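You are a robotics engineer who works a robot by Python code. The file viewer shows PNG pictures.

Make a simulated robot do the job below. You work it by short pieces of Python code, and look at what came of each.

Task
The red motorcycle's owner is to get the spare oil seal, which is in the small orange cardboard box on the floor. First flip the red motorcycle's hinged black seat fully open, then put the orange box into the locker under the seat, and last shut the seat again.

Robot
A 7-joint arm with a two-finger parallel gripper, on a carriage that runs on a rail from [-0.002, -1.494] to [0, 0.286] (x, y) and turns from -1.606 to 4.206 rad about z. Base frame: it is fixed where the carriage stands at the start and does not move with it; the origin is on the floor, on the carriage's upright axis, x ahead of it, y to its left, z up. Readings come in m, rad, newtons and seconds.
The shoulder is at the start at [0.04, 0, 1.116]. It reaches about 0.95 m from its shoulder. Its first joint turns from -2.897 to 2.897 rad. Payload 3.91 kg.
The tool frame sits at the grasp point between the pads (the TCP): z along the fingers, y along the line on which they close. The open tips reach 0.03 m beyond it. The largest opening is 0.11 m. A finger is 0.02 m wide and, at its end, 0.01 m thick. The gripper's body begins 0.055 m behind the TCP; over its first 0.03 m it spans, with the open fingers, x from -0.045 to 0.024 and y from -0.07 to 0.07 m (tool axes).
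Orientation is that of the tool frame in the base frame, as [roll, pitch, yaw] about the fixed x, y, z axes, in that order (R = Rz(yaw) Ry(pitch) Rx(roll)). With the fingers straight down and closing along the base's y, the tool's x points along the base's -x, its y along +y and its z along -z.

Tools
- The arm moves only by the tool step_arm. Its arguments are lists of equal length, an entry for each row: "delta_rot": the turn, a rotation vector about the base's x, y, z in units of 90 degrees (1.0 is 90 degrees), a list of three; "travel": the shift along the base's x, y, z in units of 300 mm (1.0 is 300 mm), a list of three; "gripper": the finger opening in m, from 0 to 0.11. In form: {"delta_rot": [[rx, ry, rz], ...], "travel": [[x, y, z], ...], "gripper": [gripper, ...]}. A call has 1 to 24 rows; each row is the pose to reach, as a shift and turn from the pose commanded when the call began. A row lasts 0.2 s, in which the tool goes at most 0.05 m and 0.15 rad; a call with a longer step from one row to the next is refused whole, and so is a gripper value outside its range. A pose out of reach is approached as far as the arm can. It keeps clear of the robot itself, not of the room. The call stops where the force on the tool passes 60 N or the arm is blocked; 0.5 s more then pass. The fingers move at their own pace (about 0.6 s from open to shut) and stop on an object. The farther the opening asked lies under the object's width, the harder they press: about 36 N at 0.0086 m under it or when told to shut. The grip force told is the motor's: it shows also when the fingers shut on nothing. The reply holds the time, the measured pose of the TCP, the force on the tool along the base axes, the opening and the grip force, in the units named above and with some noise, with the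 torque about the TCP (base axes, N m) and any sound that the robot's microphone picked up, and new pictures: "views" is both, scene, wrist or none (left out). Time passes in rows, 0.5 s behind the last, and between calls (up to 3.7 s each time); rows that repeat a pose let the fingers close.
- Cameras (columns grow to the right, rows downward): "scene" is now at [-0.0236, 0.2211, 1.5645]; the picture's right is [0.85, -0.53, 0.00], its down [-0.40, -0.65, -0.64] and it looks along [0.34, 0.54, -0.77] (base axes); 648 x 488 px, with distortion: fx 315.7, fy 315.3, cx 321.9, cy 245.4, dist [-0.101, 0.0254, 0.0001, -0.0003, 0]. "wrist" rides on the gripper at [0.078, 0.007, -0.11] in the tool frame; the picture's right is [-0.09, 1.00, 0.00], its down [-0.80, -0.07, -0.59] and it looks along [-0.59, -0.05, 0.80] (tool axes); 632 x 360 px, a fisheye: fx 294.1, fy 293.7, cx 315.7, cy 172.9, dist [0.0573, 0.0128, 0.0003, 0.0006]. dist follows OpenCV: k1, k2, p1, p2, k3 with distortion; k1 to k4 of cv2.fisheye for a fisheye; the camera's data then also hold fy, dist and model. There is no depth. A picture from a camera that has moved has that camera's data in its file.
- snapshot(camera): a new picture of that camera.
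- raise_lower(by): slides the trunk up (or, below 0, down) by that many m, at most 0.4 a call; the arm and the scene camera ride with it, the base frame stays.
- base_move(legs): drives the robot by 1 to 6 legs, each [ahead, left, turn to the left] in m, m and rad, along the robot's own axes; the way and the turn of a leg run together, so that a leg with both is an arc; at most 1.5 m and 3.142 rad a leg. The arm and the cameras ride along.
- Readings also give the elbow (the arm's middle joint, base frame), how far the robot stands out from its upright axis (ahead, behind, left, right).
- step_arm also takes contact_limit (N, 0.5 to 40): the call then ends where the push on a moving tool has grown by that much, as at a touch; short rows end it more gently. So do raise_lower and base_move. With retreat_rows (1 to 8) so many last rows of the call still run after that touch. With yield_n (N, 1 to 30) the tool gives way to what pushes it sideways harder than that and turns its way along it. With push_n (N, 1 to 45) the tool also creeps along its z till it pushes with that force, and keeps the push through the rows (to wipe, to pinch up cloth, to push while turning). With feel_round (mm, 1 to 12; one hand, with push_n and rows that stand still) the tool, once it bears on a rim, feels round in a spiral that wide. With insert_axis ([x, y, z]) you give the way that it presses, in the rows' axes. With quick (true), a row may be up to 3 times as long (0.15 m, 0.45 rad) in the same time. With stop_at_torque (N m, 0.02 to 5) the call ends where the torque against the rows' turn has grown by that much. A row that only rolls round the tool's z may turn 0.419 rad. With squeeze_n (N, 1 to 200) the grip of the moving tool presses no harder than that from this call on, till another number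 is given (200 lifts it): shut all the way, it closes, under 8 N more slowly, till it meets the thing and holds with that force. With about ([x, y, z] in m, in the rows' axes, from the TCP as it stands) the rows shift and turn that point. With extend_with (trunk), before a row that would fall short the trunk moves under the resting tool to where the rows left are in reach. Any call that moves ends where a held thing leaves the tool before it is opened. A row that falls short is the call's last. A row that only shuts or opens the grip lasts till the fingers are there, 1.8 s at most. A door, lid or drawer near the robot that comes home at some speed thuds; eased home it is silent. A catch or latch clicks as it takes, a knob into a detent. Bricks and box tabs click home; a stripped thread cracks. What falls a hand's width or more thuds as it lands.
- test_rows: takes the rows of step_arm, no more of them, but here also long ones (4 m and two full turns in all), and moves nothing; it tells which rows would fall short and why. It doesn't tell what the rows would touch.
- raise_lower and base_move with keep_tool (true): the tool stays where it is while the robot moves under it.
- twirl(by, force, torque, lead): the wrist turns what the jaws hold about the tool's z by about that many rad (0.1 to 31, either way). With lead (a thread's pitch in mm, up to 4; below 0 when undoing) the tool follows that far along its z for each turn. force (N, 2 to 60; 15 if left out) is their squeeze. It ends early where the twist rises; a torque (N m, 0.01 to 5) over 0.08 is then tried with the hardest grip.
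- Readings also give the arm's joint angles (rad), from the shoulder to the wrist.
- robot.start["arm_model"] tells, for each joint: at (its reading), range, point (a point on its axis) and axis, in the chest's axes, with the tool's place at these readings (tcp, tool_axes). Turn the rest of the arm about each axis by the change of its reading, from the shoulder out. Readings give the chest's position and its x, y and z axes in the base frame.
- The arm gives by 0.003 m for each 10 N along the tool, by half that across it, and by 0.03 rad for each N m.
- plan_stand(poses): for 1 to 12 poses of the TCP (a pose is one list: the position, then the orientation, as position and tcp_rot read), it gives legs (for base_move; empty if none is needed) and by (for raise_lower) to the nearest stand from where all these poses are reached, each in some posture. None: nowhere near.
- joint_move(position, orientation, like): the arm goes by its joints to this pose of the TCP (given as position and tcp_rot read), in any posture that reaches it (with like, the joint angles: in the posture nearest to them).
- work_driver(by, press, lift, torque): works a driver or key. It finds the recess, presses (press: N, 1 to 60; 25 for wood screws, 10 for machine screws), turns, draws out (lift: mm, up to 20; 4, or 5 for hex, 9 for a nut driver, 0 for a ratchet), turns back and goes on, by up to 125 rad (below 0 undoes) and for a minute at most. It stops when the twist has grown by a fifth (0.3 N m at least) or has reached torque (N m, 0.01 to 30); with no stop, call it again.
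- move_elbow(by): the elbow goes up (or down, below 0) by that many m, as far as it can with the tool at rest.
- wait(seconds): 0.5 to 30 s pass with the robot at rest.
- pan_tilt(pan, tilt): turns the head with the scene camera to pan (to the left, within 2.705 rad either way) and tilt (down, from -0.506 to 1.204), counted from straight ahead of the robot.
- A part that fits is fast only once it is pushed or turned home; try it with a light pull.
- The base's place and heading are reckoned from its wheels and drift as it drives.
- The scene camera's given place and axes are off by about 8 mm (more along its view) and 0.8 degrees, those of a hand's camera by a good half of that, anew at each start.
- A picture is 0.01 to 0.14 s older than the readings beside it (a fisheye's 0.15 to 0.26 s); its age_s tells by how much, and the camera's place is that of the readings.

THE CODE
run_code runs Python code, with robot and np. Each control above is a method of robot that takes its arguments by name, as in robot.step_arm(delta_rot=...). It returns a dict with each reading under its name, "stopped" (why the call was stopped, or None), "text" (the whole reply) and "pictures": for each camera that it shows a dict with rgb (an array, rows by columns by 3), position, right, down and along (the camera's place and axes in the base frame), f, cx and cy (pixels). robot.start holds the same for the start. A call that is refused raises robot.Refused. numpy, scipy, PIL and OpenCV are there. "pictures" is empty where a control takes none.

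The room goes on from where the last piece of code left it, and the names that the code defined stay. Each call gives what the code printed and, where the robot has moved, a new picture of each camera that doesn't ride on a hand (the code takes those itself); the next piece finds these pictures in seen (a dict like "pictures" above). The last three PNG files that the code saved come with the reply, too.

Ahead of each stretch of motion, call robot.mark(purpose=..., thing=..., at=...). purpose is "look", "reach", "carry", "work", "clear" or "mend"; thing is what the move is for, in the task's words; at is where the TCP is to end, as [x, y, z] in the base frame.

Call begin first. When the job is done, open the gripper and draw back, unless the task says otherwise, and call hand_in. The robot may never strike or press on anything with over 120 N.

Request:
begin()

```text
The code runs in /workdir/runs/start0.
t: 0.0
position: [0.3091, 0.1426, 1.4719]
tcp_rot: [-3.139, 0.003, 3.141]
ft_force: [0.9, -0.9, -0.9]
moment: [-0.01, 0.0, 0.02]
grip_width: 0.1101
gripper_force: 0.0
joint angles: [-0.309, -0.127, 0.147, 1.285, 0.017, 1.981, 0.463]
elbow: [0.0304, 0.0039, 1.4987]
trunk travel left (down, up): [-0.561, 0.029]
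robot x, y, heading: [0.0007, -0.0026, -0.0]
stands out: [0.362, 0.209, 0.496, 1.704]
chest position: [0.0004, -0.0003, 1.1164]
chest axes: [[1.0, 0.0, 0.0], [0.0, 1.0, 0.0], [0.0, 0.0, 1.0]]
head pan, tilt: [1.018, 0.876]
at 0 s; pictures: scene
```

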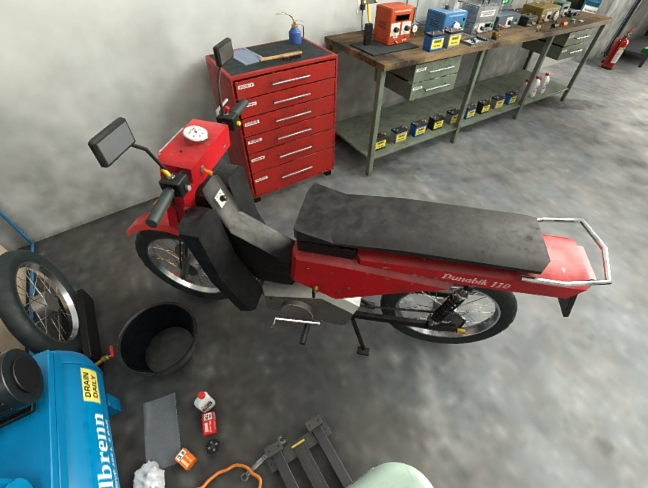

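```python
import cv2, json
from PIL import Image
s=robot.start
for k,v in s.items():
    if k!='pictures': print(k, v)
for k,p in s['pictures'].items():
    print(k,{a:b for a,b in p.items() if a!='rgb'})
def save(p,name,scale=2,crop=None):
    im=p['rgb'] if isinstance(p,dict) else p
    if crop: im=im[crop[1]:crop[3],crop[0]:crop[2]]
    Image.fromarray(cv2.resize(im,None,fx=scale,fy=scale,interpolation=cv2.INTER_CUBIC)).save(name)
save(s['pictures']['scene'],'s0.png',2.5)
w=robot.snapshot(camera='wrist')
print(w.keys())
save(w['pictures']['wrist'],'w0.png',2)
print({a:b for a,b in w['pictures']['wrist'].items() if a!='rgb'})
print([x for x in dir(robot) if not x.startswith('_')])
```

```text
stopped None
text t: 0.0
position: [0.3091, 0.1426, 1.4719]
tcp_rot: [-3.139, 0.003, 3.141]
ft_force: [0.9, -0.9, -0.9]
moment: [-0.01, 0.0, 0.02]
grip_width: 0.1101
gripper_force: 0.0
joint angles: [-0.309, -0.127, 0.147, 1.285, 0.017, 1.981, 0.463]
elbow: [0.0304, 0.0039, 1.4987]
trunk travel left (down, up): [-0.561, 0.029]
robot x, y, heading: [0.0007, -0.0026, -0.0]
stands out: [0.362, 0.209, 0.496, 1.704]
chest position: [0.0004, -0.0003, 1.1164]
chest axes: [[1.0, 0.0, 0.0], [0.0, 1.0, 0.0], [0.0, 0.0, 1.0]]
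head pan, tilt: [1.018, 0.876]
t 0.0
position [0.3091, 0.1426, 1.4719]
tcp_rot [-3.139, 0.003, 3.141]
ft_force [0.9, -0.9, -0.9]
moment [-0.01, 0.0, 0.02]
grip_width 0.1101
gripper_force 0.0
joint angles [-0.309, -0.127, 0.147, 1.285, 0.017, 1.981, 0.463]
elbow [0.0304, 0.0039, 1.4987]
trunk travel left (down, up) [-0.561, 0.029]
robot x, y, heading [0.0007, -0.0026, -0.0]
stands out [0.362, 0.209, 0.496, 1.704]
chest position [0.0004, -0.0003, 1.1164]
chest axes [[1.0, 0.0, 0.0], [0.0, 1.0, 0.0], [0.0, 0.0, 1.0]]
head pan, tilt [1.018, 0.876]
arm_model {'at': [-0.3084, -0.12793, 0.14696, 1.28404, 0.01763, 1.98165, 0.46164], 'range': [[-2.86234, 2.86234], [-1.46608, 2.05949], [-2.56563, 2.56563], [0.03491, 2.56563], [-2.86234, 2.86234], [-2.00713, 2.00713], [-3.00197, 3.00197]], 'point': [[0.04, 0.0, -0.16], [0.04, 0.0, 0.0], [0.0262, -0.0044, 0.1131], [0.0275, 0.0018, 0.3817], [0.108, 0.0428, 0.4625], [0.3087, 0.1428, 0.5608], [0.3089, 0.1428, 0.4908]], 'axis': [[0.0, 0.0, -1.0], [-0.3035, 0.9528, 0.0], [-0.1215, -0.0387, 0.9918], [-0.4387, 0.8984, -0.0187], [0.8197, 0.4086, 0.4015], [-0.4451, 0.8955, -0.0025], [0.0032, -0.0012, -1.0]], 'slides': [False, False, False, False, False, False, False], 'tcp': [0.3093, 0.1426, 0.3558], 'tool_axes': [[-1.0, 0.0003, -0.0032], [0.0003, 1.0, -0.0012], [0.0032, -0.0012, -1.0]]}
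scene {'position': array([-0.0236,  0.2211,  1.5645]), 'right': array([ 0.8511, -0.5251,  0.    ]), 'down': array([-0.4034, -0.6538, -0.6402]), 'along': array([ 0.3361,  0.5448, -0.7682]), 'f': 315.7, 'cx': 321.9, 'cy': 245.4, 'fy': 315.3, 'dist': array([-1.01e-01,  2.54e-02,  1.00e-04, -3.00e-04,  0.00e+00]), 'model': 'radial', 'age_s': 0.046}
wrist {'position': array([0.2315, 0.1507, 1.5802]), 'right': array([8.700e-02, 9.962e-01, 8.000e-04]), 'down': array([ 0.7992, -0.0703,  0.5969]), 'along': array([ 0.5947, -0.0514, -0.8023]), 'f': 294.1, 'cx': 315.7, 'cy': 172.9, 'fy': 293.7, 'dist': array([0.0573, 0.0128, 0.0003, 0.0006]), 'model': 'fisheye', 'age_s': 0.208}
dict_keys(['stopped', 'text', 'taken', 'pictures'])
{'position': array([0.2315, 0.1507, 1.5802]), 'right': array([8.700e-02, 9.962e-01, 8.000e-04]), 'down': array([ 0.7992, -0.0703,  0.5969]), 'along': array([ 0.5947, -0.0514, -0.8023]), 'f': 294.1, 'cx': 315.7, 'cy': 172.9, 'fy': 293.7, 'dist': array([0.0573, 0.0128, 0.0003, 0.0006]), 'model': 'fisheye', 'age_s': 0.208}
['Refused', 'start']
at 0 s; pictures: s0.png, w0.png
```

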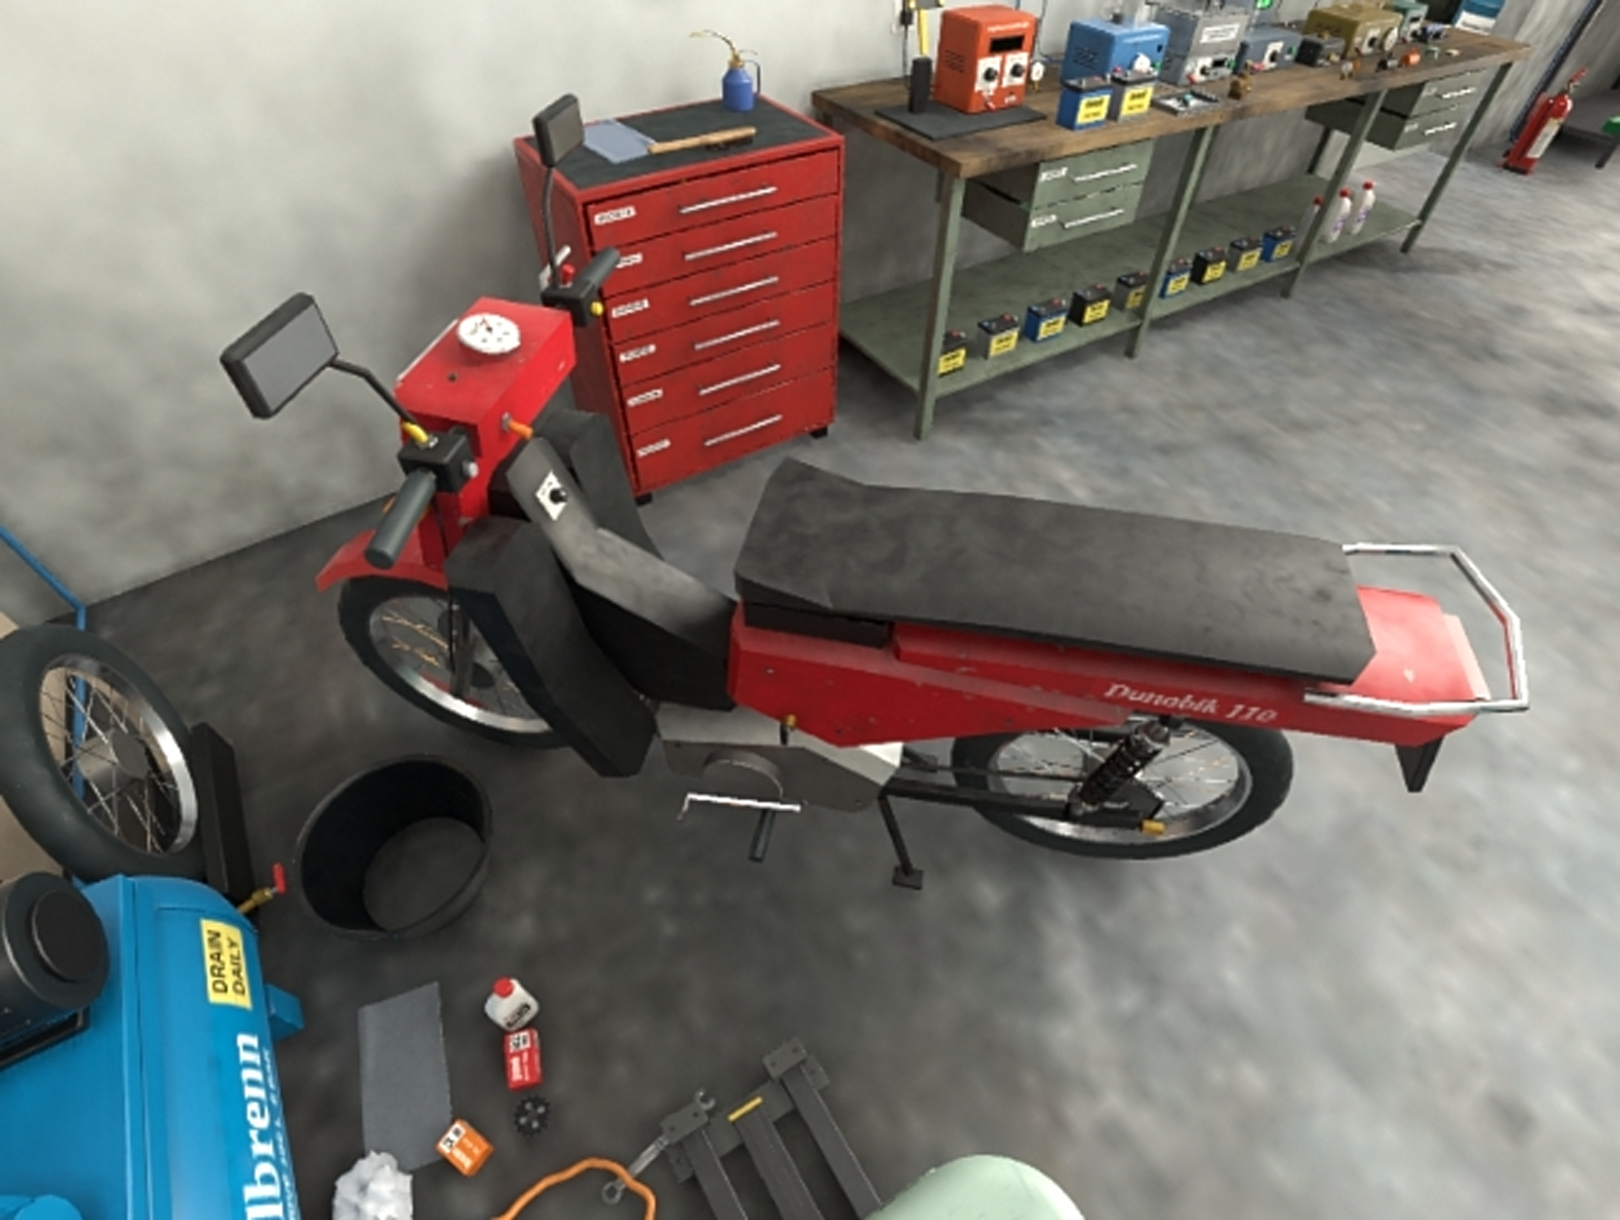

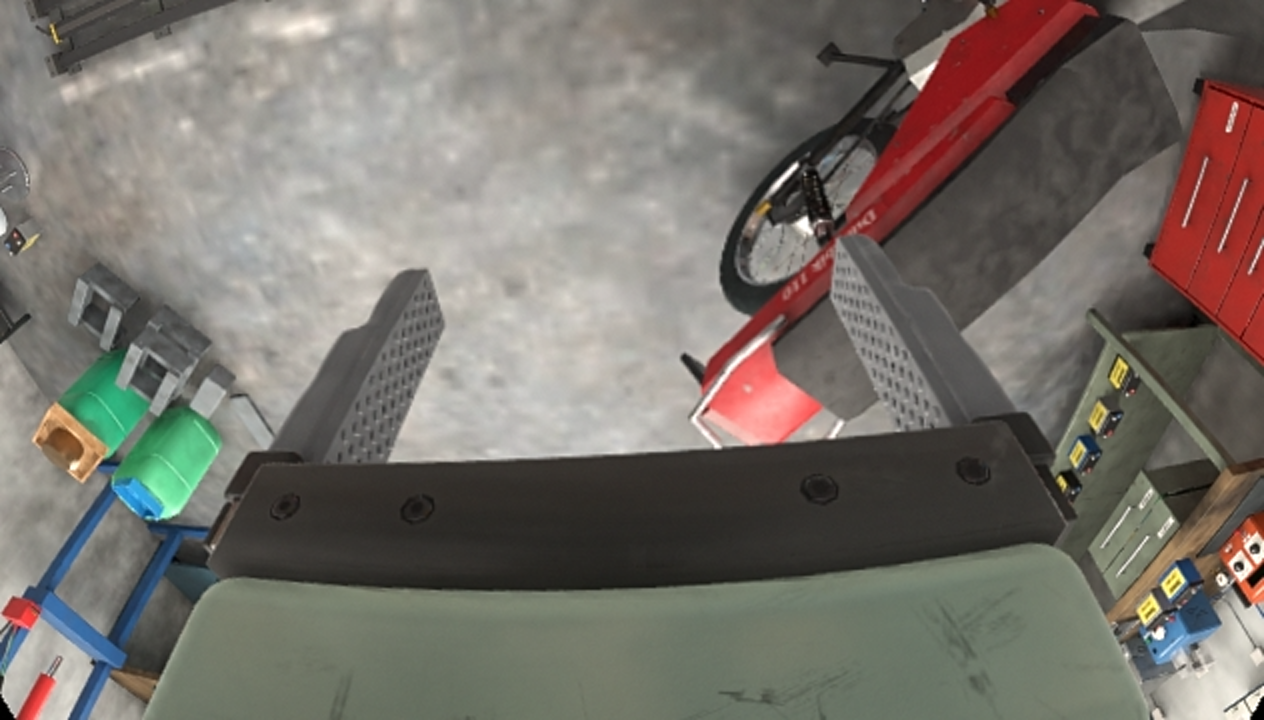

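```python
from scipy.spatial.transform import Rotation as Rot
np.set_printoptions(precision=4,suppress=True,linewidth=150)
def KK(p): return np.array([[p['f'],0,p['cx']],[0,p.get('fy',p['f']),p['cy']],[0,0,1.]])
def RR(p): return np.array([p['right'],p['down'],p['along']],float).T
def ray(p,u,v):
    pt=np.array([[[u,v]]],float)
    if p['model']=='fisheye': n=cv2.fisheye.undistortPoints(pt,KK(p),np.array(p['dist'],float))[0,0]
    else: n=cv2.undistortPointsIter(pt,KK(p),np.array(p['dist'],float),None,None,(3,100,1e-9))[0,0]
    d=RR(p)@np.array([n[0],n[1],1.]); return np.array(p['position'],float),d/np.linalg.norm(d)
def onz(p,u,v,z):
    o,d=ray(p,u,v); return o+d*(z-o[2])/d[2]
def proj(p,X):
    X=np.atleast_2d(np.array(X,float)); c=(X-p['position'])@RR(p)
    if p['model']=='fisheye':
        r=np.hypot(c[:,0],c[:,1]); th=np.arctan2(r,c[:,2]); k=p['dist']
        td=th*(1+k[0]*th**2+k[1]*th**4+k[2]*th**6+k[3]*th**8)
        return np.c_[p['f']*td*c[:,0]/r+p['cx'],p['fy']*td*c[:,1]/r+p['cy']]
    return cv2.projectPoints(c,np.zeros(3),np.zeros(3),KK(p),np.array(p['dist'],float))[0][:,0]
def tri(*obs):
    A=np.zeros((3,3));b=np.zeros(3);rs=[]
    for p,u,v in obs:
        o,d=ray(p,u,v);M=np.eye(3)-np.outer(d,d);A+=M;b+=M@o;rs.append((o,M))
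    X=np.linalg.solve(A,b); return X,[round(float(np.linalg.norm(M@(X-o))),4) for o,M in rs]
def zoom(p,name,crop,scale=6,gamma=1.0,pts=None,grid=20):
    im=p['rgb'] if isinstance(p,dict) else p
    x0,y0,x1,y1=crop
    im=(255*(im[y0:y1,x0:x1].astype(float)/255)**gamma).clip(0,255).astype(np.uint8)
    im=np.ascontiguousarray(cv2.resize(im,None,fx=scale,fy=scale,interpolation=cv2.INTER_CUBIC))
    if grid:
        for x in range((x0//grid+1)*grid,x1,grid):
            X=int((x-x0+.5)*scale); cv2.line(im,(X,0),(X,10),(0,255,255),1); cv2.putText(im,str(x),(X-12,22),0,0.4,(0,255,255),1)
            for y in range((y0//grid+1)*grid,y1,grid): cv2.circle(im,(X,int((y-y0+.5)*scale)),1,(0,255,255),-1)
        for y in range((y0//grid+1)*grid,y1,grid):
            Y=int((y-y0+.5)*scale); cv2.line(im,(0,Y),(10,Y),(0,255,255),1); cv2.putText(im,str(y),(12,Y+4),0,0.4,(0,255,255),1)
    if pts is not None:
        for u,v in pts: cv2.circle(im,(int((u-x0+.5)*scale),int((v-y0+.5)*scale)),3,(0,255,0),1)
    Image.fromarray(im).save(name)
def avg(cam,n=6):
    ps=[robot.snapshot(camera=cam)['pictures'][cam] for i in range(n)]
    p=dict(ps[-1]); p['rgb']=np.mean([q['rgb'].astype(float) for q in ps],0).round().astype(np.uint8); return p
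S0=avg('scene');W0=avg('wrist')
zoom(S0,'a.png',(280,170,450,310),8,0.6)
zoom(S0,'b.png',(450,190,630,330),8,0.6)
zoom(W0,'c.png',(330,0,610,240),5,0.6)
print(onz(S0,186,459,0.03))
```

```text
[-0.4529  0.6131  0.03  ]
at 0 s; pictures: a.png, b.png, c.png
```

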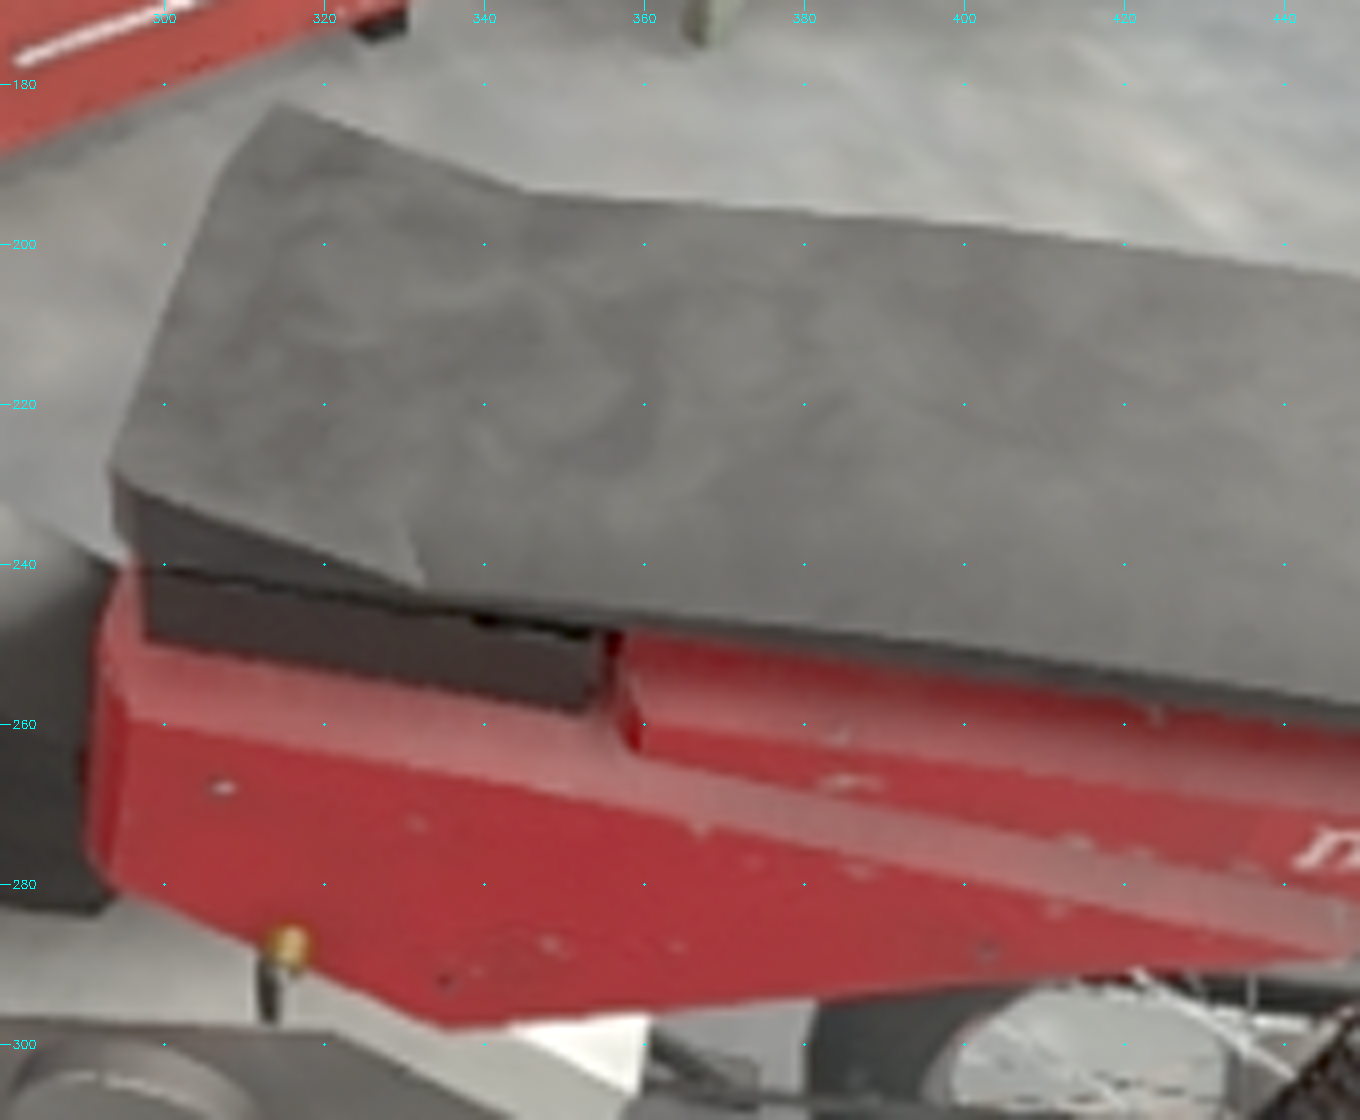

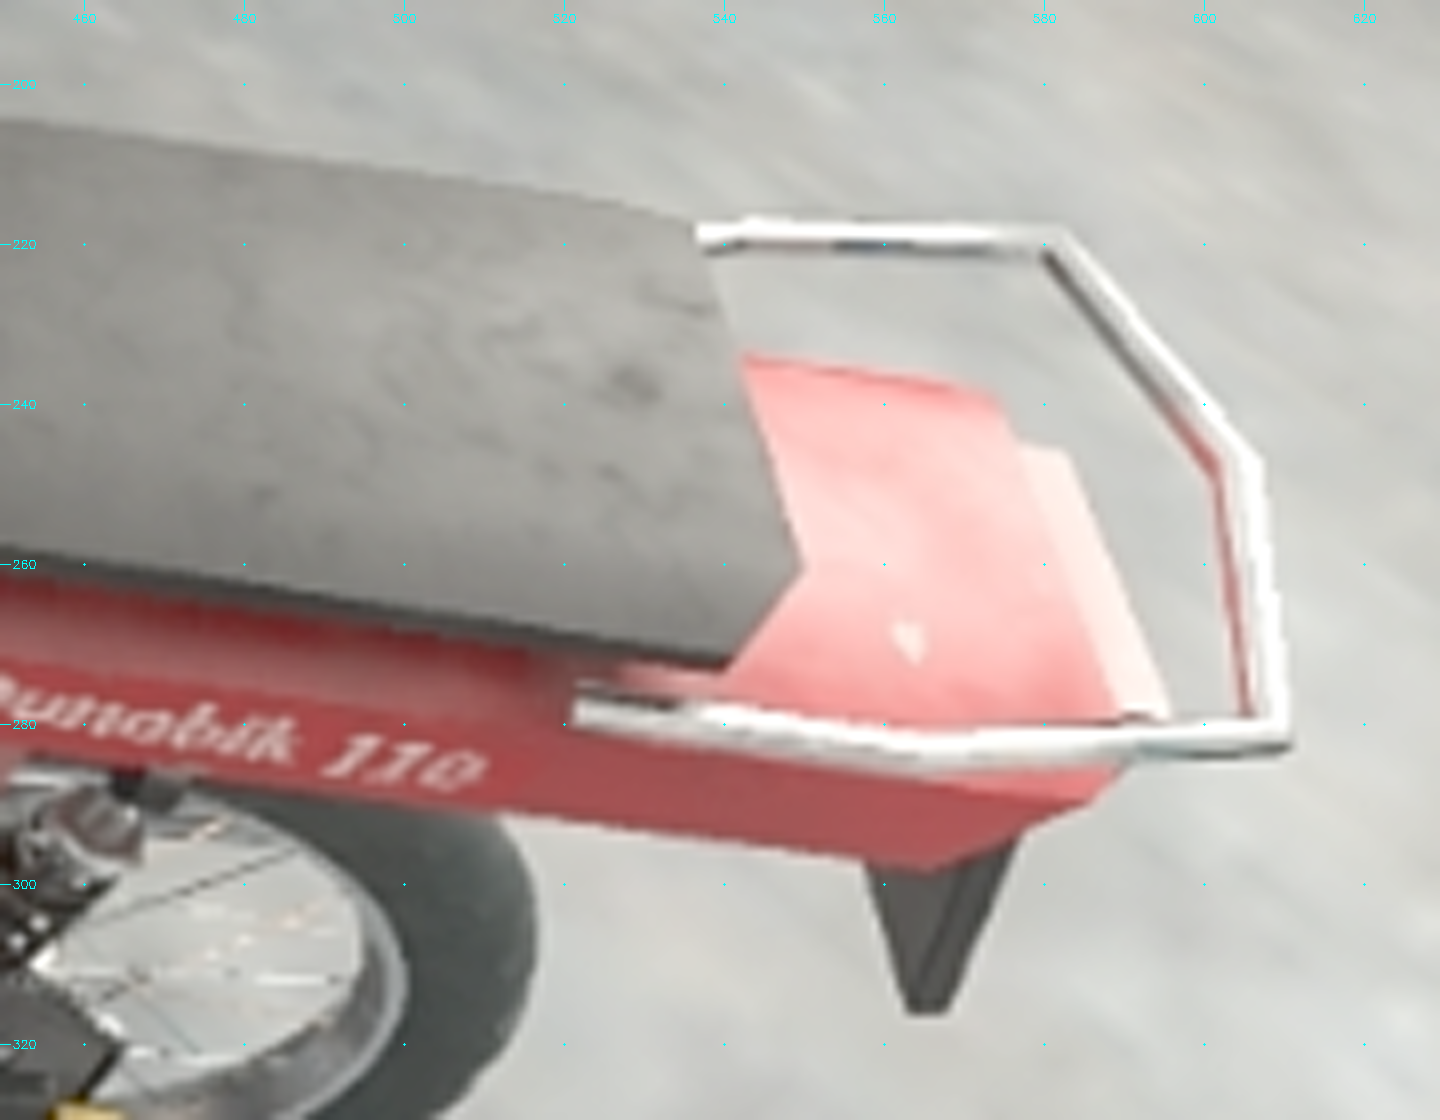

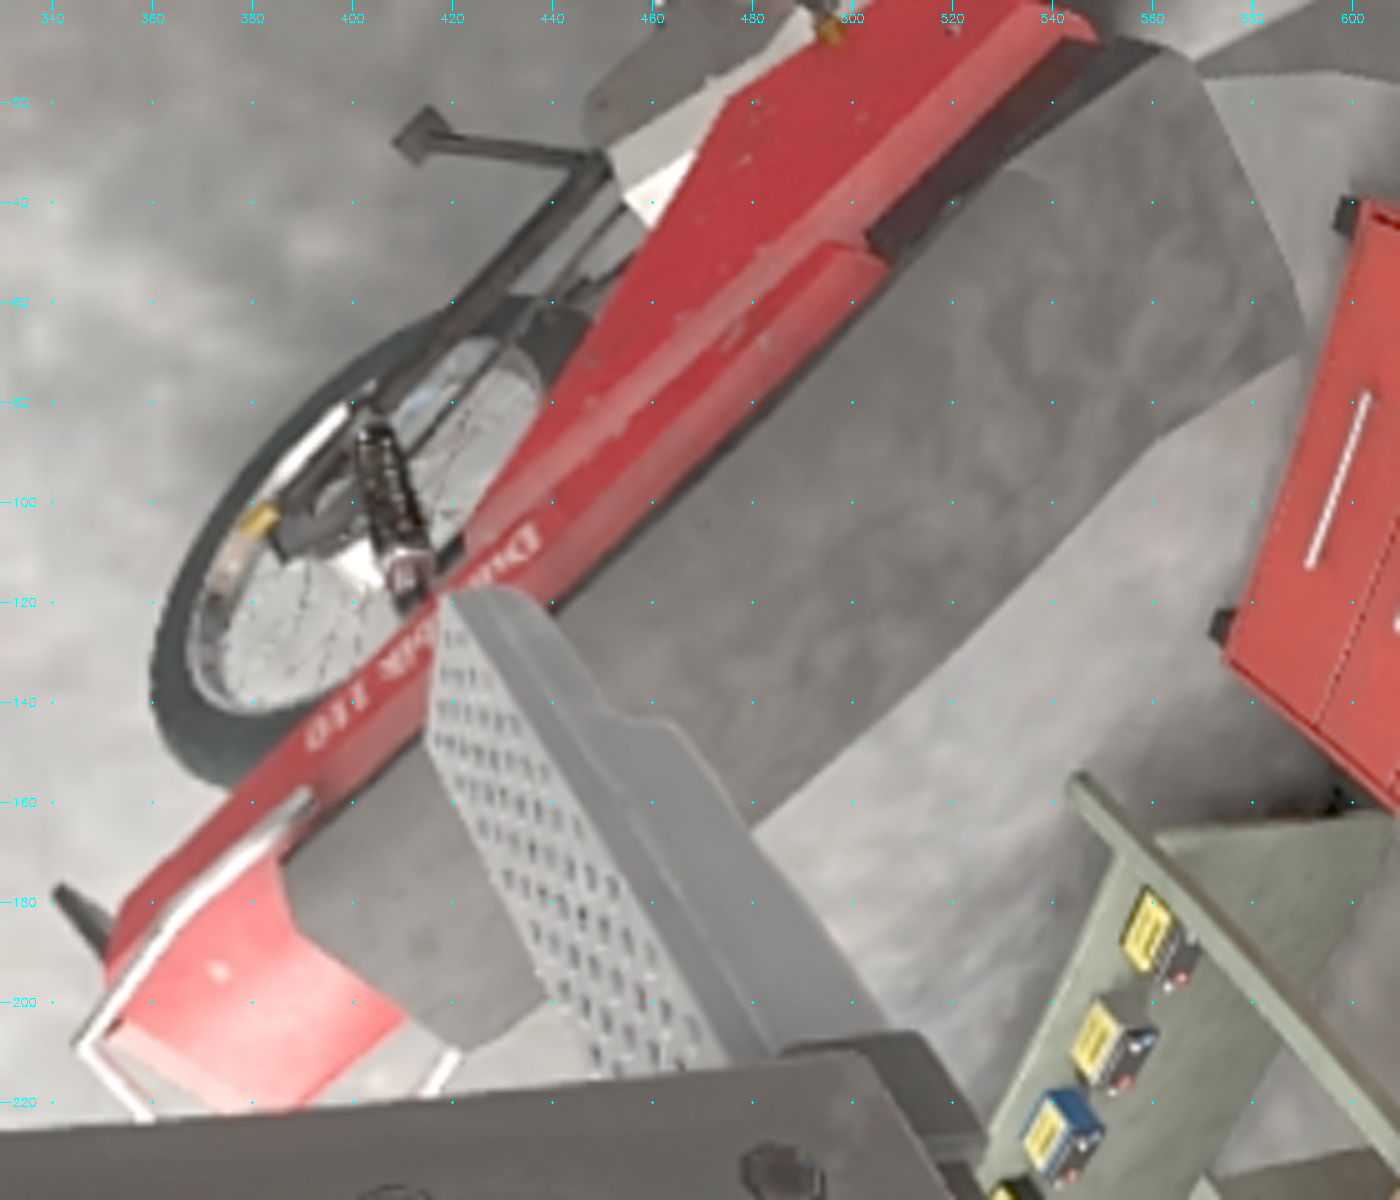

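```python
M={'stand':((363,351.5),(413.8,26.8)),
'tail spot':((562.8,269.5),(373.4,193.8)),
'seat rear near bottom':((540.3,273.2),(385,172)),
'seat rear near top':((549.8,260.3),(388.5,185.5)),
'seat rear far top':((536.3,217.5),(420.5,209.5)),
'rail start':((521.3,278),(391.5,158)),
'rail corner':((609,281),(346.3,208.6)),
'seat front near top':((296,230),(563,9)),
'seat front far top':((314.3,182.3),(590.5,69)),
'seat kink far':((345,193),(561,87.5)),
'seat kink near':((332.5,243),(531,32)),
'locker rear bottom':((353,258.8),(502.7,46.7)),
'locker front bottom':((297.5,249.3),(545,6.5)),
'red tail corner':((359.3,263.3),(495,47.5)),
'red low corner':((335,298),(475,19.5)),
'brass':((315.6,287.8),(495.5,5.5)),
'spot':((307.3,268),(520.3,5.3)),
'spot2':((384.5,261.6),(482,68.4)),
'mud':((565.5,316),(341.3,177.6)),
'yellow':((461,331),(381.5,103.8)),
}
P0={}
for k,(a,b) in M.items():
    X,e=tri((S0,*a),(W0,*b));P0[k]=X;print(k,X,e)
zoom(S0,'a.png',(120,370,260,488),8,0.8)
zoom(S0,'b.png',(250,280,520,380),5,0.6)
```

```text
stand [ 0.4946  0.6513 -0.0583] [0.0152, 0.0152]
tail spot [0.9351 0.2929 0.7768] [0.0079, 0.0079]
seat rear near bottom [0.8068 0.3206 0.82  ] [0.0074, 0.0074]
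seat rear near top [0.8356 0.3275 0.8555] [0.0069, 0.0069]
seat rear far top [0.96   0.4564 0.8551] [0.0034, 0.0034]
rail start [0.7806 0.3488 0.7804] [0.0076, 0.0076]
rail corner [0.9184 0.1862 0.8605] [0.0091, 0.0091]
seat front near top [0.2805 0.8811 0.7836] [0.0024, 0.0024]
seat front far top [0.462  1.0657 0.7846] [0.0032, 0.0032]
seat kink far [0.5434 0.9713 0.7624] [0.003, 0.003]
seat kink near [0.3627 0.7823 0.768 ] [0.005, 0.005]
locker rear bottom [0.4374 0.7569 0.6612] [0.0067, 0.0067]
locker front bottom [0.2866 0.8981 0.668 ] [0.0084, 0.0084]
red tail corner [0.4401 0.7227 0.6694] [0.0057, 0.0057]
red low corner [0.3883 0.7849 0.3879] [0.0075, 0.0075]
brass [0.3181 0.8265 0.4694] [0.006, 0.006]
spot [0.2987 0.8519 0.5931] [0.0067, 0.0067]
spot2 [0.5061 0.6689 0.6948] [0.0061, 0.0061]
mud [1.0381 0.1846 0.5317] [0.0127, 0.0127]
yellow [0.7877 0.3985 0.3148] [0.0138, 0.0138]
at 0 s; pictures: a.png, b.png
```

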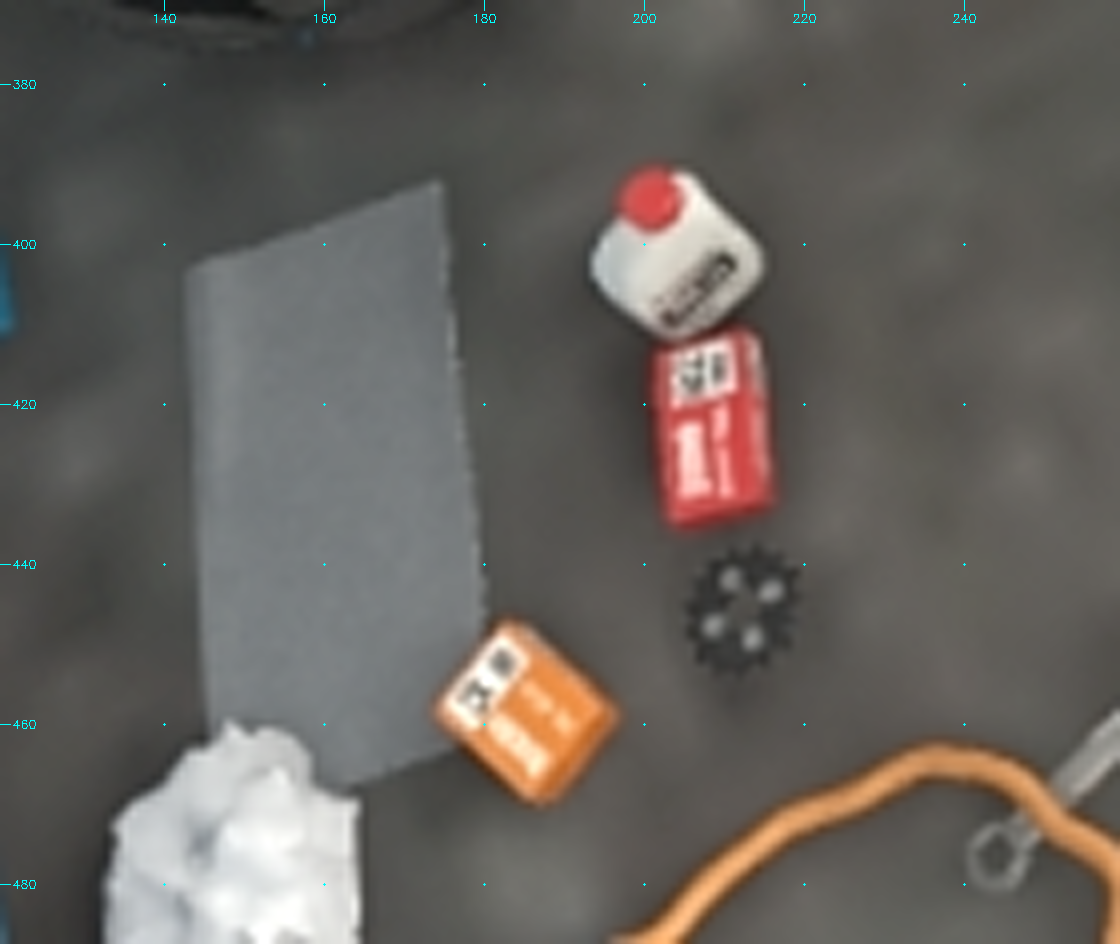

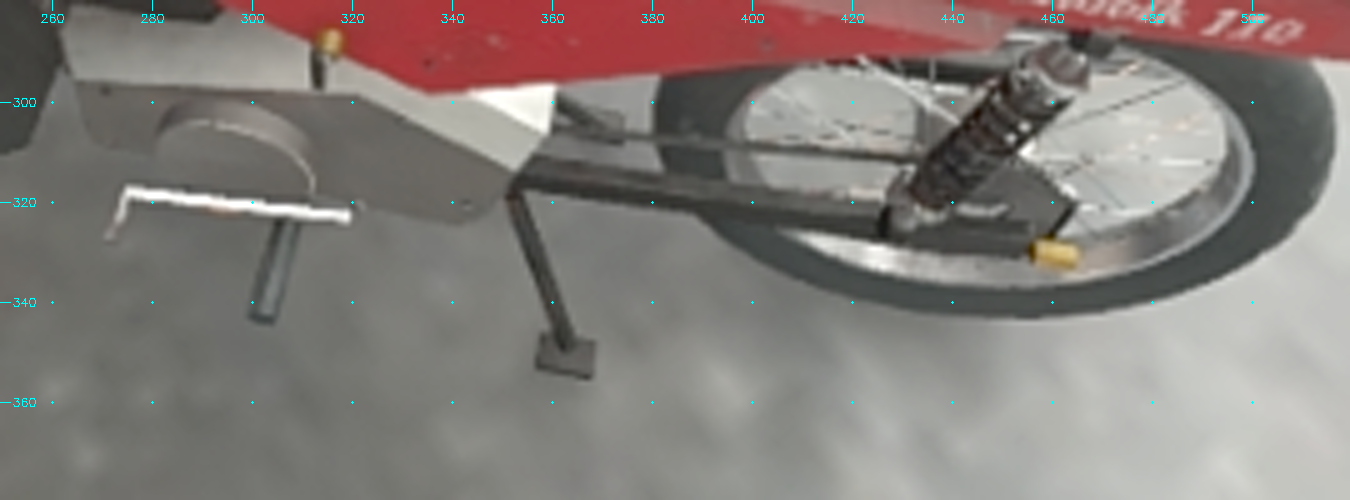

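```python
from scipy.optimize import least_squares
AM=s['arm_model'];q_at=np.array(AM['at']);QR=np.array(AM['range']);AP=np.array(AM['point']);AX=np.array(AM['axis']);AX/=np.linalg.norm(AX,axis=1)[:,None]
def fk(q,chest=(0,0,1.1164),head=0.,full=False):
    R=np.eye(3);t=np.zeros(3);pts=[]
    for i in range(7):
        pts.append(R@AP[i]+t)
        Ri=Rot.from_rotvec(AX[i]*(q[i]-q_at[i])).as_matrix()
        t=t+R@(AP[i]-Ri@AP[i]);R=R@Ri
    C=Rot.from_euler('z',head).as_matrix()
    p=C@(R@np.array(AM['tcp'])+t)+chest;Rt=C@R@np.array(AM['tool_axes']).T
    if full: return p,Rt,np.array(pts)@C.T+chest
    return p,Rt
def ik(p,R,q0,chest,head):
    def f(q):
        a,b=fk(q,chest,head)
        return np.r_[(a-p),0.3*Rot.from_matrix(b@R.T).as_rotvec(),0.004*(q-q0)]
    r=least_squares(f,np.clip(q0,QR[:,0]+.01,QR[:,1]-.01),bounds=(QR[:,0],QR[:,1]))
    return r.x,np.linalg.norm(r.fun[:6])
def rpy(R): return Rot.from_matrix(R).as_euler('xyz')
a=np.array([0.69,-0.7238,0]);n=np.array([0.7238,0.69,0]);up=np.array([0,0,1.])
H=np.array([0.28,0.87,0.74])+0.02*n
R0=np.array([-a,up,n]).T;print(np.linalg.det(R0))
def arc(th,r=0.55,h=0.06):
    Q=Rot.from_rotvec(-n*th).as_matrix()
    return H+Q@(a*r+up*h),Q@R0
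poses=[list(arc(t)[0])+list(rpy(arc(t)[1])) for t in np.radians([0,30,60,90,110])]
print(np.array(poses))
print(robot.plan_stand(poses=poses))
for ch,hd in [((0,0.28,1.1164),0.75),((0,0.28,0.9),0.75),((0,0.28,0.72),0.75),((0,0.15,0.9),0.75)]:
    q=np.array([0.5,0.5,0,2.0,0,-1.0,1.5]);print(ch)
    p,R=arc(0);q,e=ik(p-0.12*n,R,q,np.array(ch),hd);print('pre',q,round(e,4))
    for t in range(0,121,15):
        q,e=ik(*arc(np.radians(t)),q,np.array(ch),hd);print(t,q,round(e,4))
```

```text
0.9999864399999998
[[ 0.674   0.4857  0.8     1.5708  0.      2.3323]
 [ 0.6024  0.5608  1.067   1.5708  0.5236  2.3323]
 [ 0.4484  0.7224  1.2463  1.5708  1.0472  2.3323]
 [ 0.2531  0.9272  1.29    1.5708  1.5708  2.3323]
 [ 0.1258  1.0608  1.2363 -1.5708  1.2217 -0.8093]]
{'stopped': None, 'text': 'legs: [[0.0003, 0.2902, 0.0]]\nby: 0.0', 'legs': [[0.0003, 0.2902, 0.0]], 'by': 0.0, 'pictures': {}}
(0, 0.28, 1.1164)
pre [ 0.724   1.3652 -0.1427  1.7999 -0.7613 -1.6826  1.657 ] 0.0001
0 [ 0.6305  1.404  -0.0571  1.5149 -0.6581 -1.4278  1.7513] 0.0
15 [ 0.5243  1.0398 -0.1158  1.8415 -0.6003 -1.4086  1.5396] 0.0
30 [ 0.3664  0.691  -0.1491  2.0732 -0.5145 -1.2793  1.3159] 0.0
45 [ 0.1596  0.3831 -0.1287  2.1962 -0.3372 -1.0456  1.0096] 0.0001
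60 [-0.0932  0.1939 -0.0577  2.1908  0.0342 -0.8138  0.5114] 0.0001
75 [-0.3685  0.1888  0.0156  2.0581  0.5567 -0.7586 -0.1655] 0.0002
90 [-0.6056  0.3489  0.0718  1.8184  0.9326 -0.8702 -0.7465] 0.0001
105 [-0.7894  0.6182  0.1007  1.4832  1.1189 -0.9989 -1.1908] 0.0001
120 [-0.9257  0.9791  0.1174  1.0122  1.2226 -1.0739 -1.6173] 0.0001
(0, 0.28, 0.9)
pre [ 0.7701  0.7867 -0.1037  2.1332 -0.8566 -1.4785  1.7881] 0.0001
0 [ 0.6547  0.8786 -0.0266  1.8437 -0.7241 -1.2619  1.8598] 0.0
15 [ 0.5701  0.5473 -0.0618  1.9487 -0.7357 -1.0817  1.7511] 0.0
30 [ 0.4574  0.2541 -0.0401  1.9782 -0.7324 -0.814   1.612 ] 0.0
45 [ 0.326   0.045   0.0552  1.929  -0.6378 -0.4872  1.3627] 0.0001
60 [ 0.3357 -0.0376  0.3627  1.8066  0.0656 -0.2012  0.4728] 0.0007
75 [ 1.4599 -0.3701  1.4794  1.618   0.1106 -0.0116  0.5197] 0.0003
90 [ 1.5669 -0.6632  1.5554  1.3657  0.1072  0.2014  0.5583] 0.0001
105 [ 1.6844 -0.9086  1.6139  1.0338  0.0797  0.4394  0.5742] 0.0001
120 [ 1.9194 -1.1398  1.6691  0.458   0.0771  0.7872  0.5545] 0.0004
(0, 0.28, 0.72)
pre [ 0.746   0.3499 -0.132   2.1472 -0.9697 -1.2071  2.1203] 0.0001
0 [ 0.624   0.5155 -0.0654  1.8567 -0.8446 -1.0225  2.1434] 0.0
15 [ 0.5621  0.2788 -0.0696  1.7782 -0.9991 -0.7901  2.1631] 0.0
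30 [ 0.4749  0.1074 -0.0191  1.6419 -1.2579 -0.5337  2.261 ] 0.0001
45 [ 0.3395  0.0216  0.0686  1.4535 -1.8869 -0.2978  2.6846] 0.0004
60 [ 1.9311 -0.4102  1.3704  1.21   -1.8792 -0.5668  2.9279] 0.0004
75 [ 2.0649 -0.7693  1.0124  0.969  -1.5846 -0.8533  3.002 ] 0.0126
90 [ 2.0488 -0.9026  0.8726  0.8002 -1.5718 -0.8786  3.002 ] 0.0386
105 [ 2.0325 -1.0284  0.745   0.6529 -1.5714 -0.8852  3.002 ] 0.0631
120 [ 2.0171 -1.1594  0.617   0.5352 -1.5714 -0.8853  3.002 ] 0.0847
(0, 0.15, 0.9)
pre [ 0.5753  0.7892  0.0321  2.114  -0.5786 -1.3575  1.6812] 0.0001
0 [ 0.4837  0.9159  0.0763  1.7478 -0.5027 -1.1167  1.7404] 0.0
15 [ 0.3912  0.6087  0.0342  1.8287 -0.4791 -0.9171  1.594 ] 0.0
30 [ 0.242   0.3668  0.012   1.8104 -0.41   -0.6465  1.3768] 0.0
45 [-0.0532  0.2328 -0.0955  1.6939 -0.1472 -0.3597  0.9455] 0.0002
60 [-0.9519  0.3444 -0.9579  1.4831  0.0872 -0.1134  0.717 ] 0.0004
75 [-1.1609  0.6088 -1.224   1.1688  0.0334  0.1658  0.7968] 0.0001
90 [-1.0412  0.8612 -1.2009  0.6371  0.0059  0.5318  0.7807] 0.0002
105 [-0.9434  1.0726 -1.2046  0.2049 -0.0298  0.7464  0.7207] 0.0447
120 [-1.0318  1.2026 -1.2458  0.2034 -0.1278  0.7093  0.6534] 0.1009
at 0 s; pictures: scene
```

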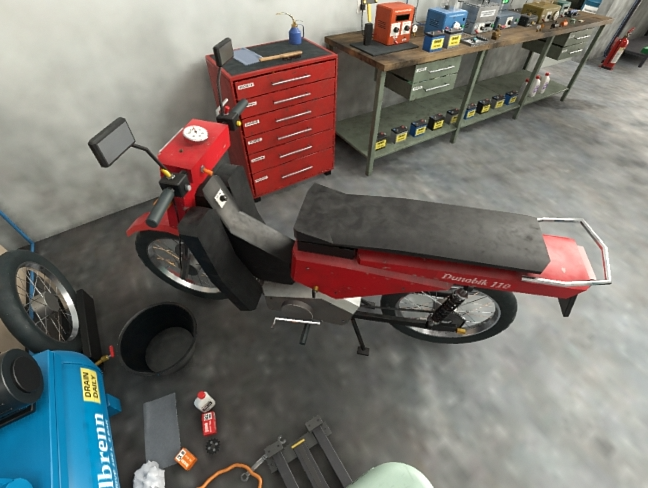

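```python
robot.mark(purpose="reach",thing="red motorcycle's hinged black seat",at=[0.203,0.553,1.472])
r=robot.base_move(legs=[[0,0.28,0],[0,0,0.5]])
print(r['text'])
S1=avg('scene');W1=avg('wrist')
print({a:b for a,b in S1.items() if a!='rgb'})
save(S1,'a.png',2.5);save(W1,'b.png',2)
```

```text
t: 3.2
position: [0.203, 0.5492, 1.4722]
tcp_rot: [-3.139, 0.004, -2.643]
ft_force: [0.9, -0.2, -0.3]
moment: [-0.03, 0.0, -0.02]
grip_width: 0.1101
gripper_force: 0.1
joint angles: [-0.309, -0.127, 0.148, 1.285, 0.016, 1.983, 0.463]
elbow: [0.0248, 0.2891, 1.4947]
trunk travel left (down, up): [-0.561, 0.029]
robot x, y, heading: [-0.0008, 0.277, 0.499]
stands out: [0.362, 1.052, 0.283, 1.795]
chest position: [-0.0008, 0.277, 1.116]
chest axes: [[0.8783, 0.4781, 0.0001], [-0.4781, 0.8783, -0.0001], [-0.0002, 0.0, 1.0]]
head pan, tilt: [1.018, 0.876]
{'position': array([-0.1267,  0.4598,  1.5645]), 'right': array([ 0.9985, -0.0542,  0.0002]), 'down': array([-0.0415, -0.7671, -0.6401]), 'along': array([ 0.0348,  0.6392, -0.7683]), 'f': 315.7, 'cx': 321.9, 'cy': 245.4, 'fy': 315.3, 'dist': array([-0.101 ,  0.0254,  0.0001, -0.0003,  0.    ]), 'model': 'radial', 'age_s': 0.025}
at 3 s; pictures: scene, a.png, b.png
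```

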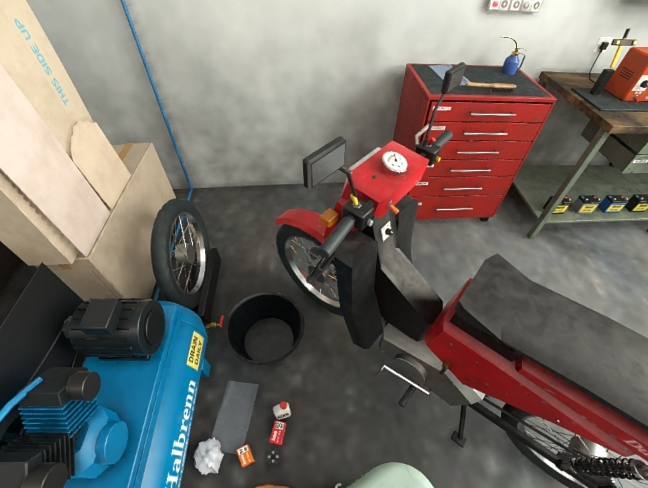

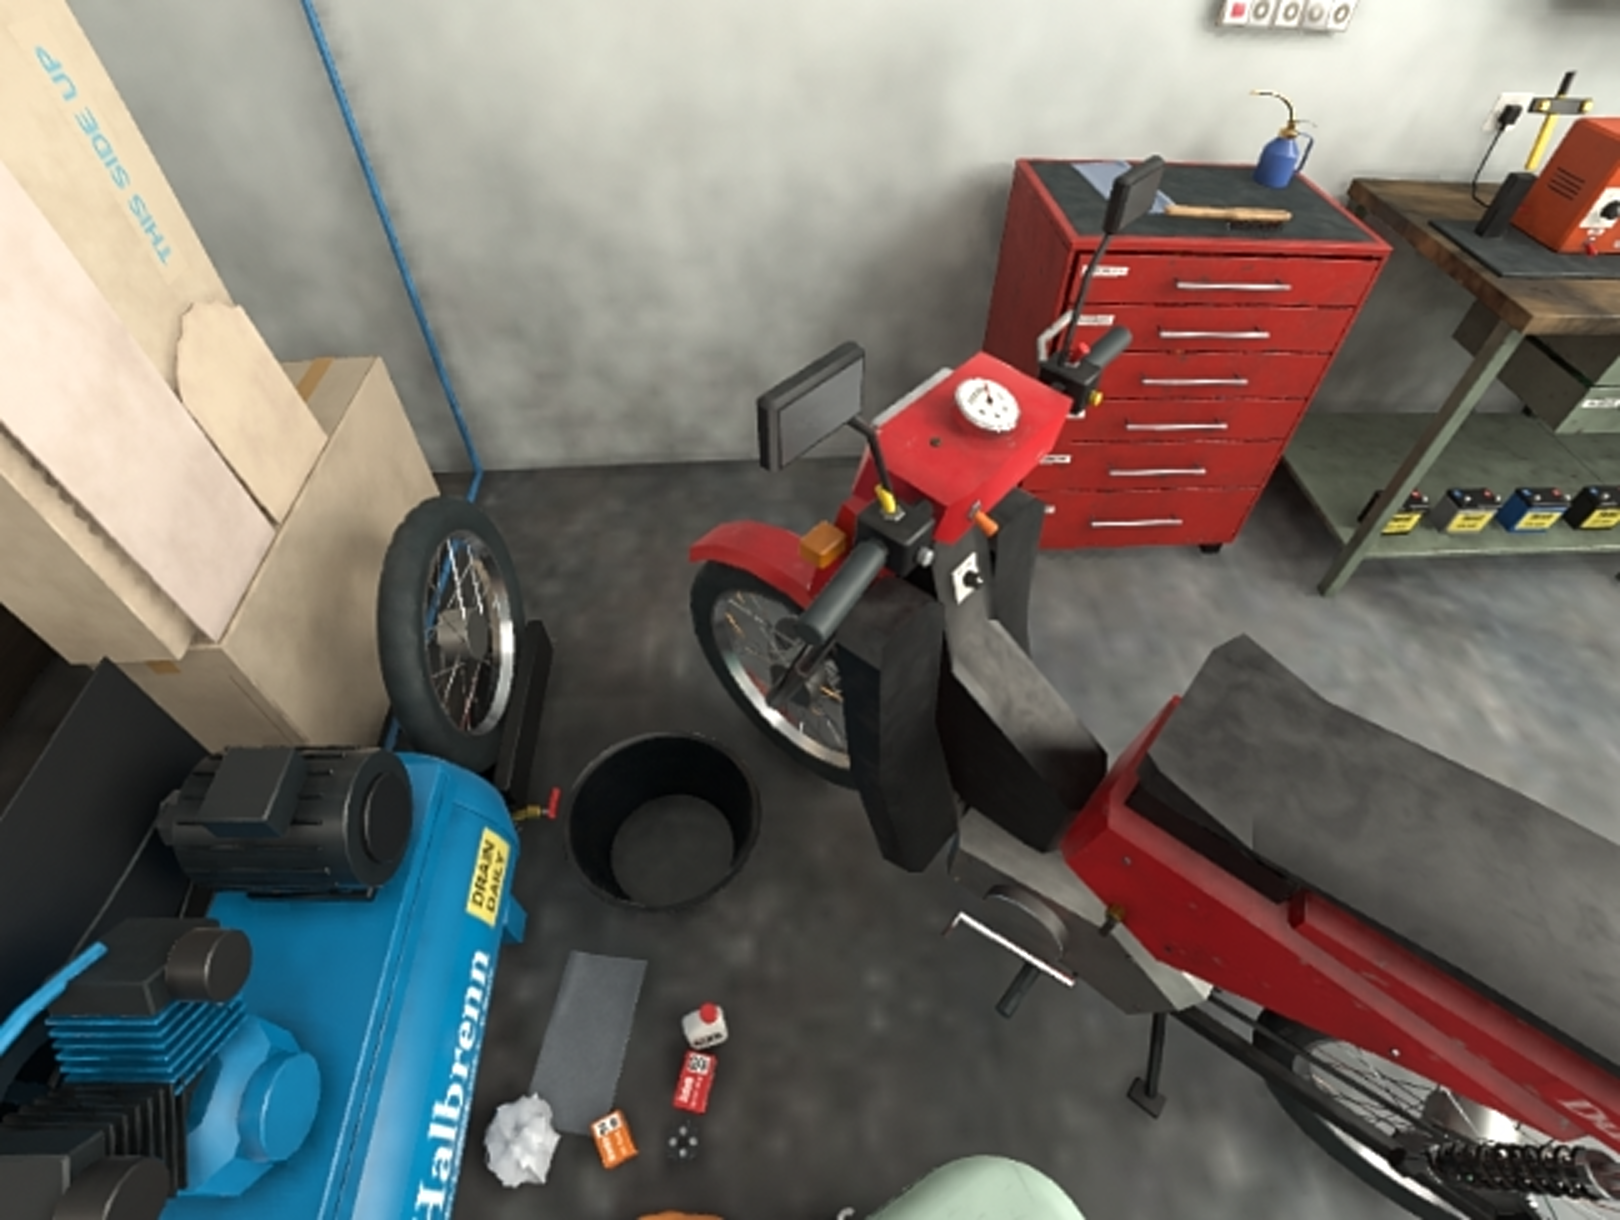

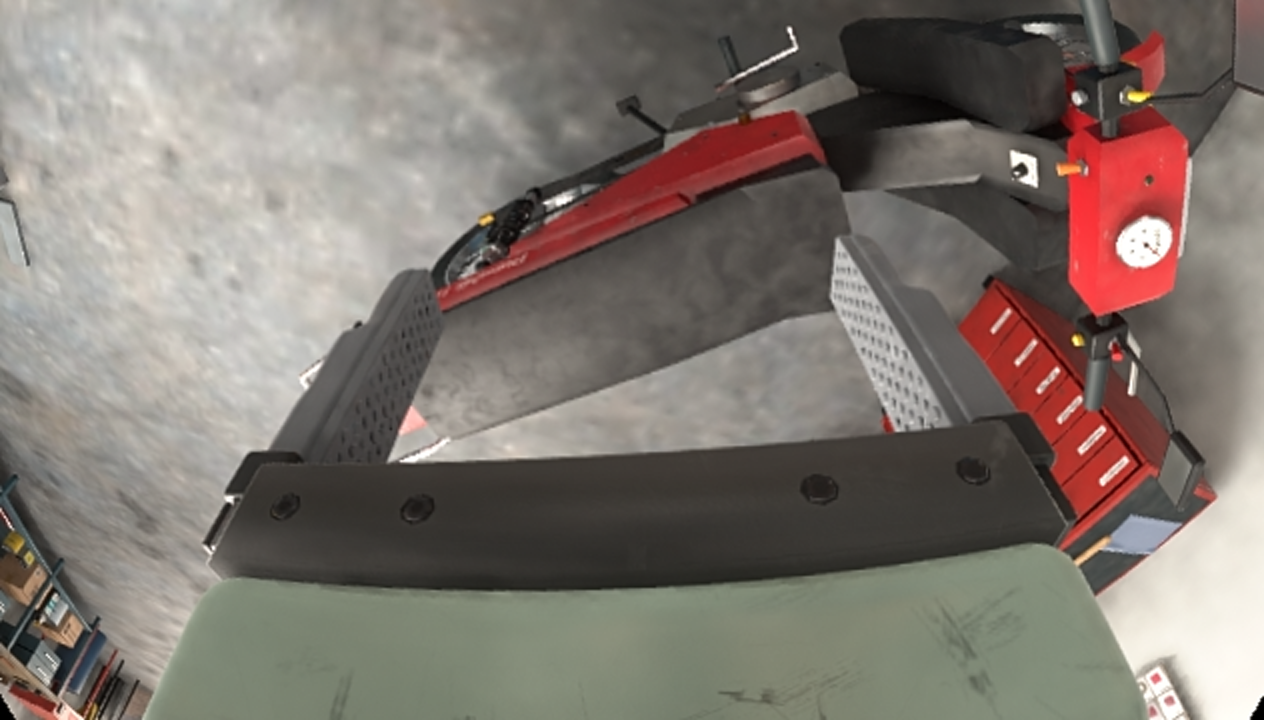

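```python
robot.mark(purpose="look",thing="red motorcycle's hinged black seat",at=[0.203,0.549,1.472])
r=robot.pan_tilt(pan=0.1,tilt=0.7)
print(r['text'])
S2=avg('scene')
print({a:b for a,b in S2.items() if a!='rgb'})
save(S2,'a.png',2.5)
zoom(S1,'b.png',(410,240,580,460),6,0.5)
zoom(W1,'c.png',(190,30,450,240),6,0.6)
```

```text
t: 4.8
position: [0.2033, 0.5491, 1.4721]
tcp_rot: [-3.139, 0.004, -2.643]
ft_force: [0.0, -0.2, 0.2]
moment: [-0.02, -0.01, 0.04]
grip_width: 0.1101
gripper_force: 0.0
joint angles: [-0.309, -0.127, 0.147, 1.285, 0.017, 1.981, 0.461]
elbow: [0.0248, 0.2891, 1.4947]
trunk travel left (down, up): [-0.561, 0.029]
robot x, y, heading: [-0.0008, 0.277, 0.499]
stands out: [0.362, 1.052, 0.249, 1.795]
chest position: [-0.0007, 0.277, 1.116]
chest axes: [[0.8783, 0.4781, 0.0], [-0.4781, 0.8783, 0.0], [0.0, 0.0, 1.0]]
head pan, tilt: [0.101, 0.7]
{'position': array([-0.0543,  0.4288,  1.5801]), 'right': array([ 0.564 , -0.8258,  0.    ]), 'down': array([-0.5321, -0.3635, -0.7647]), 'along': array([ 0.6314,  0.4313, -0.6444]), 'f': 315.7, 'cx': 321.9, 'cy': 245.4, 'fy': 315.3, 'dist': array([-0.101 ,  0.0254,  0.0001, -0.0003,  0.    ]), 'model': 'radial', 'age_s': 0.037}
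at 5 s; pictures: scene, a.png, b.png, c.png
```

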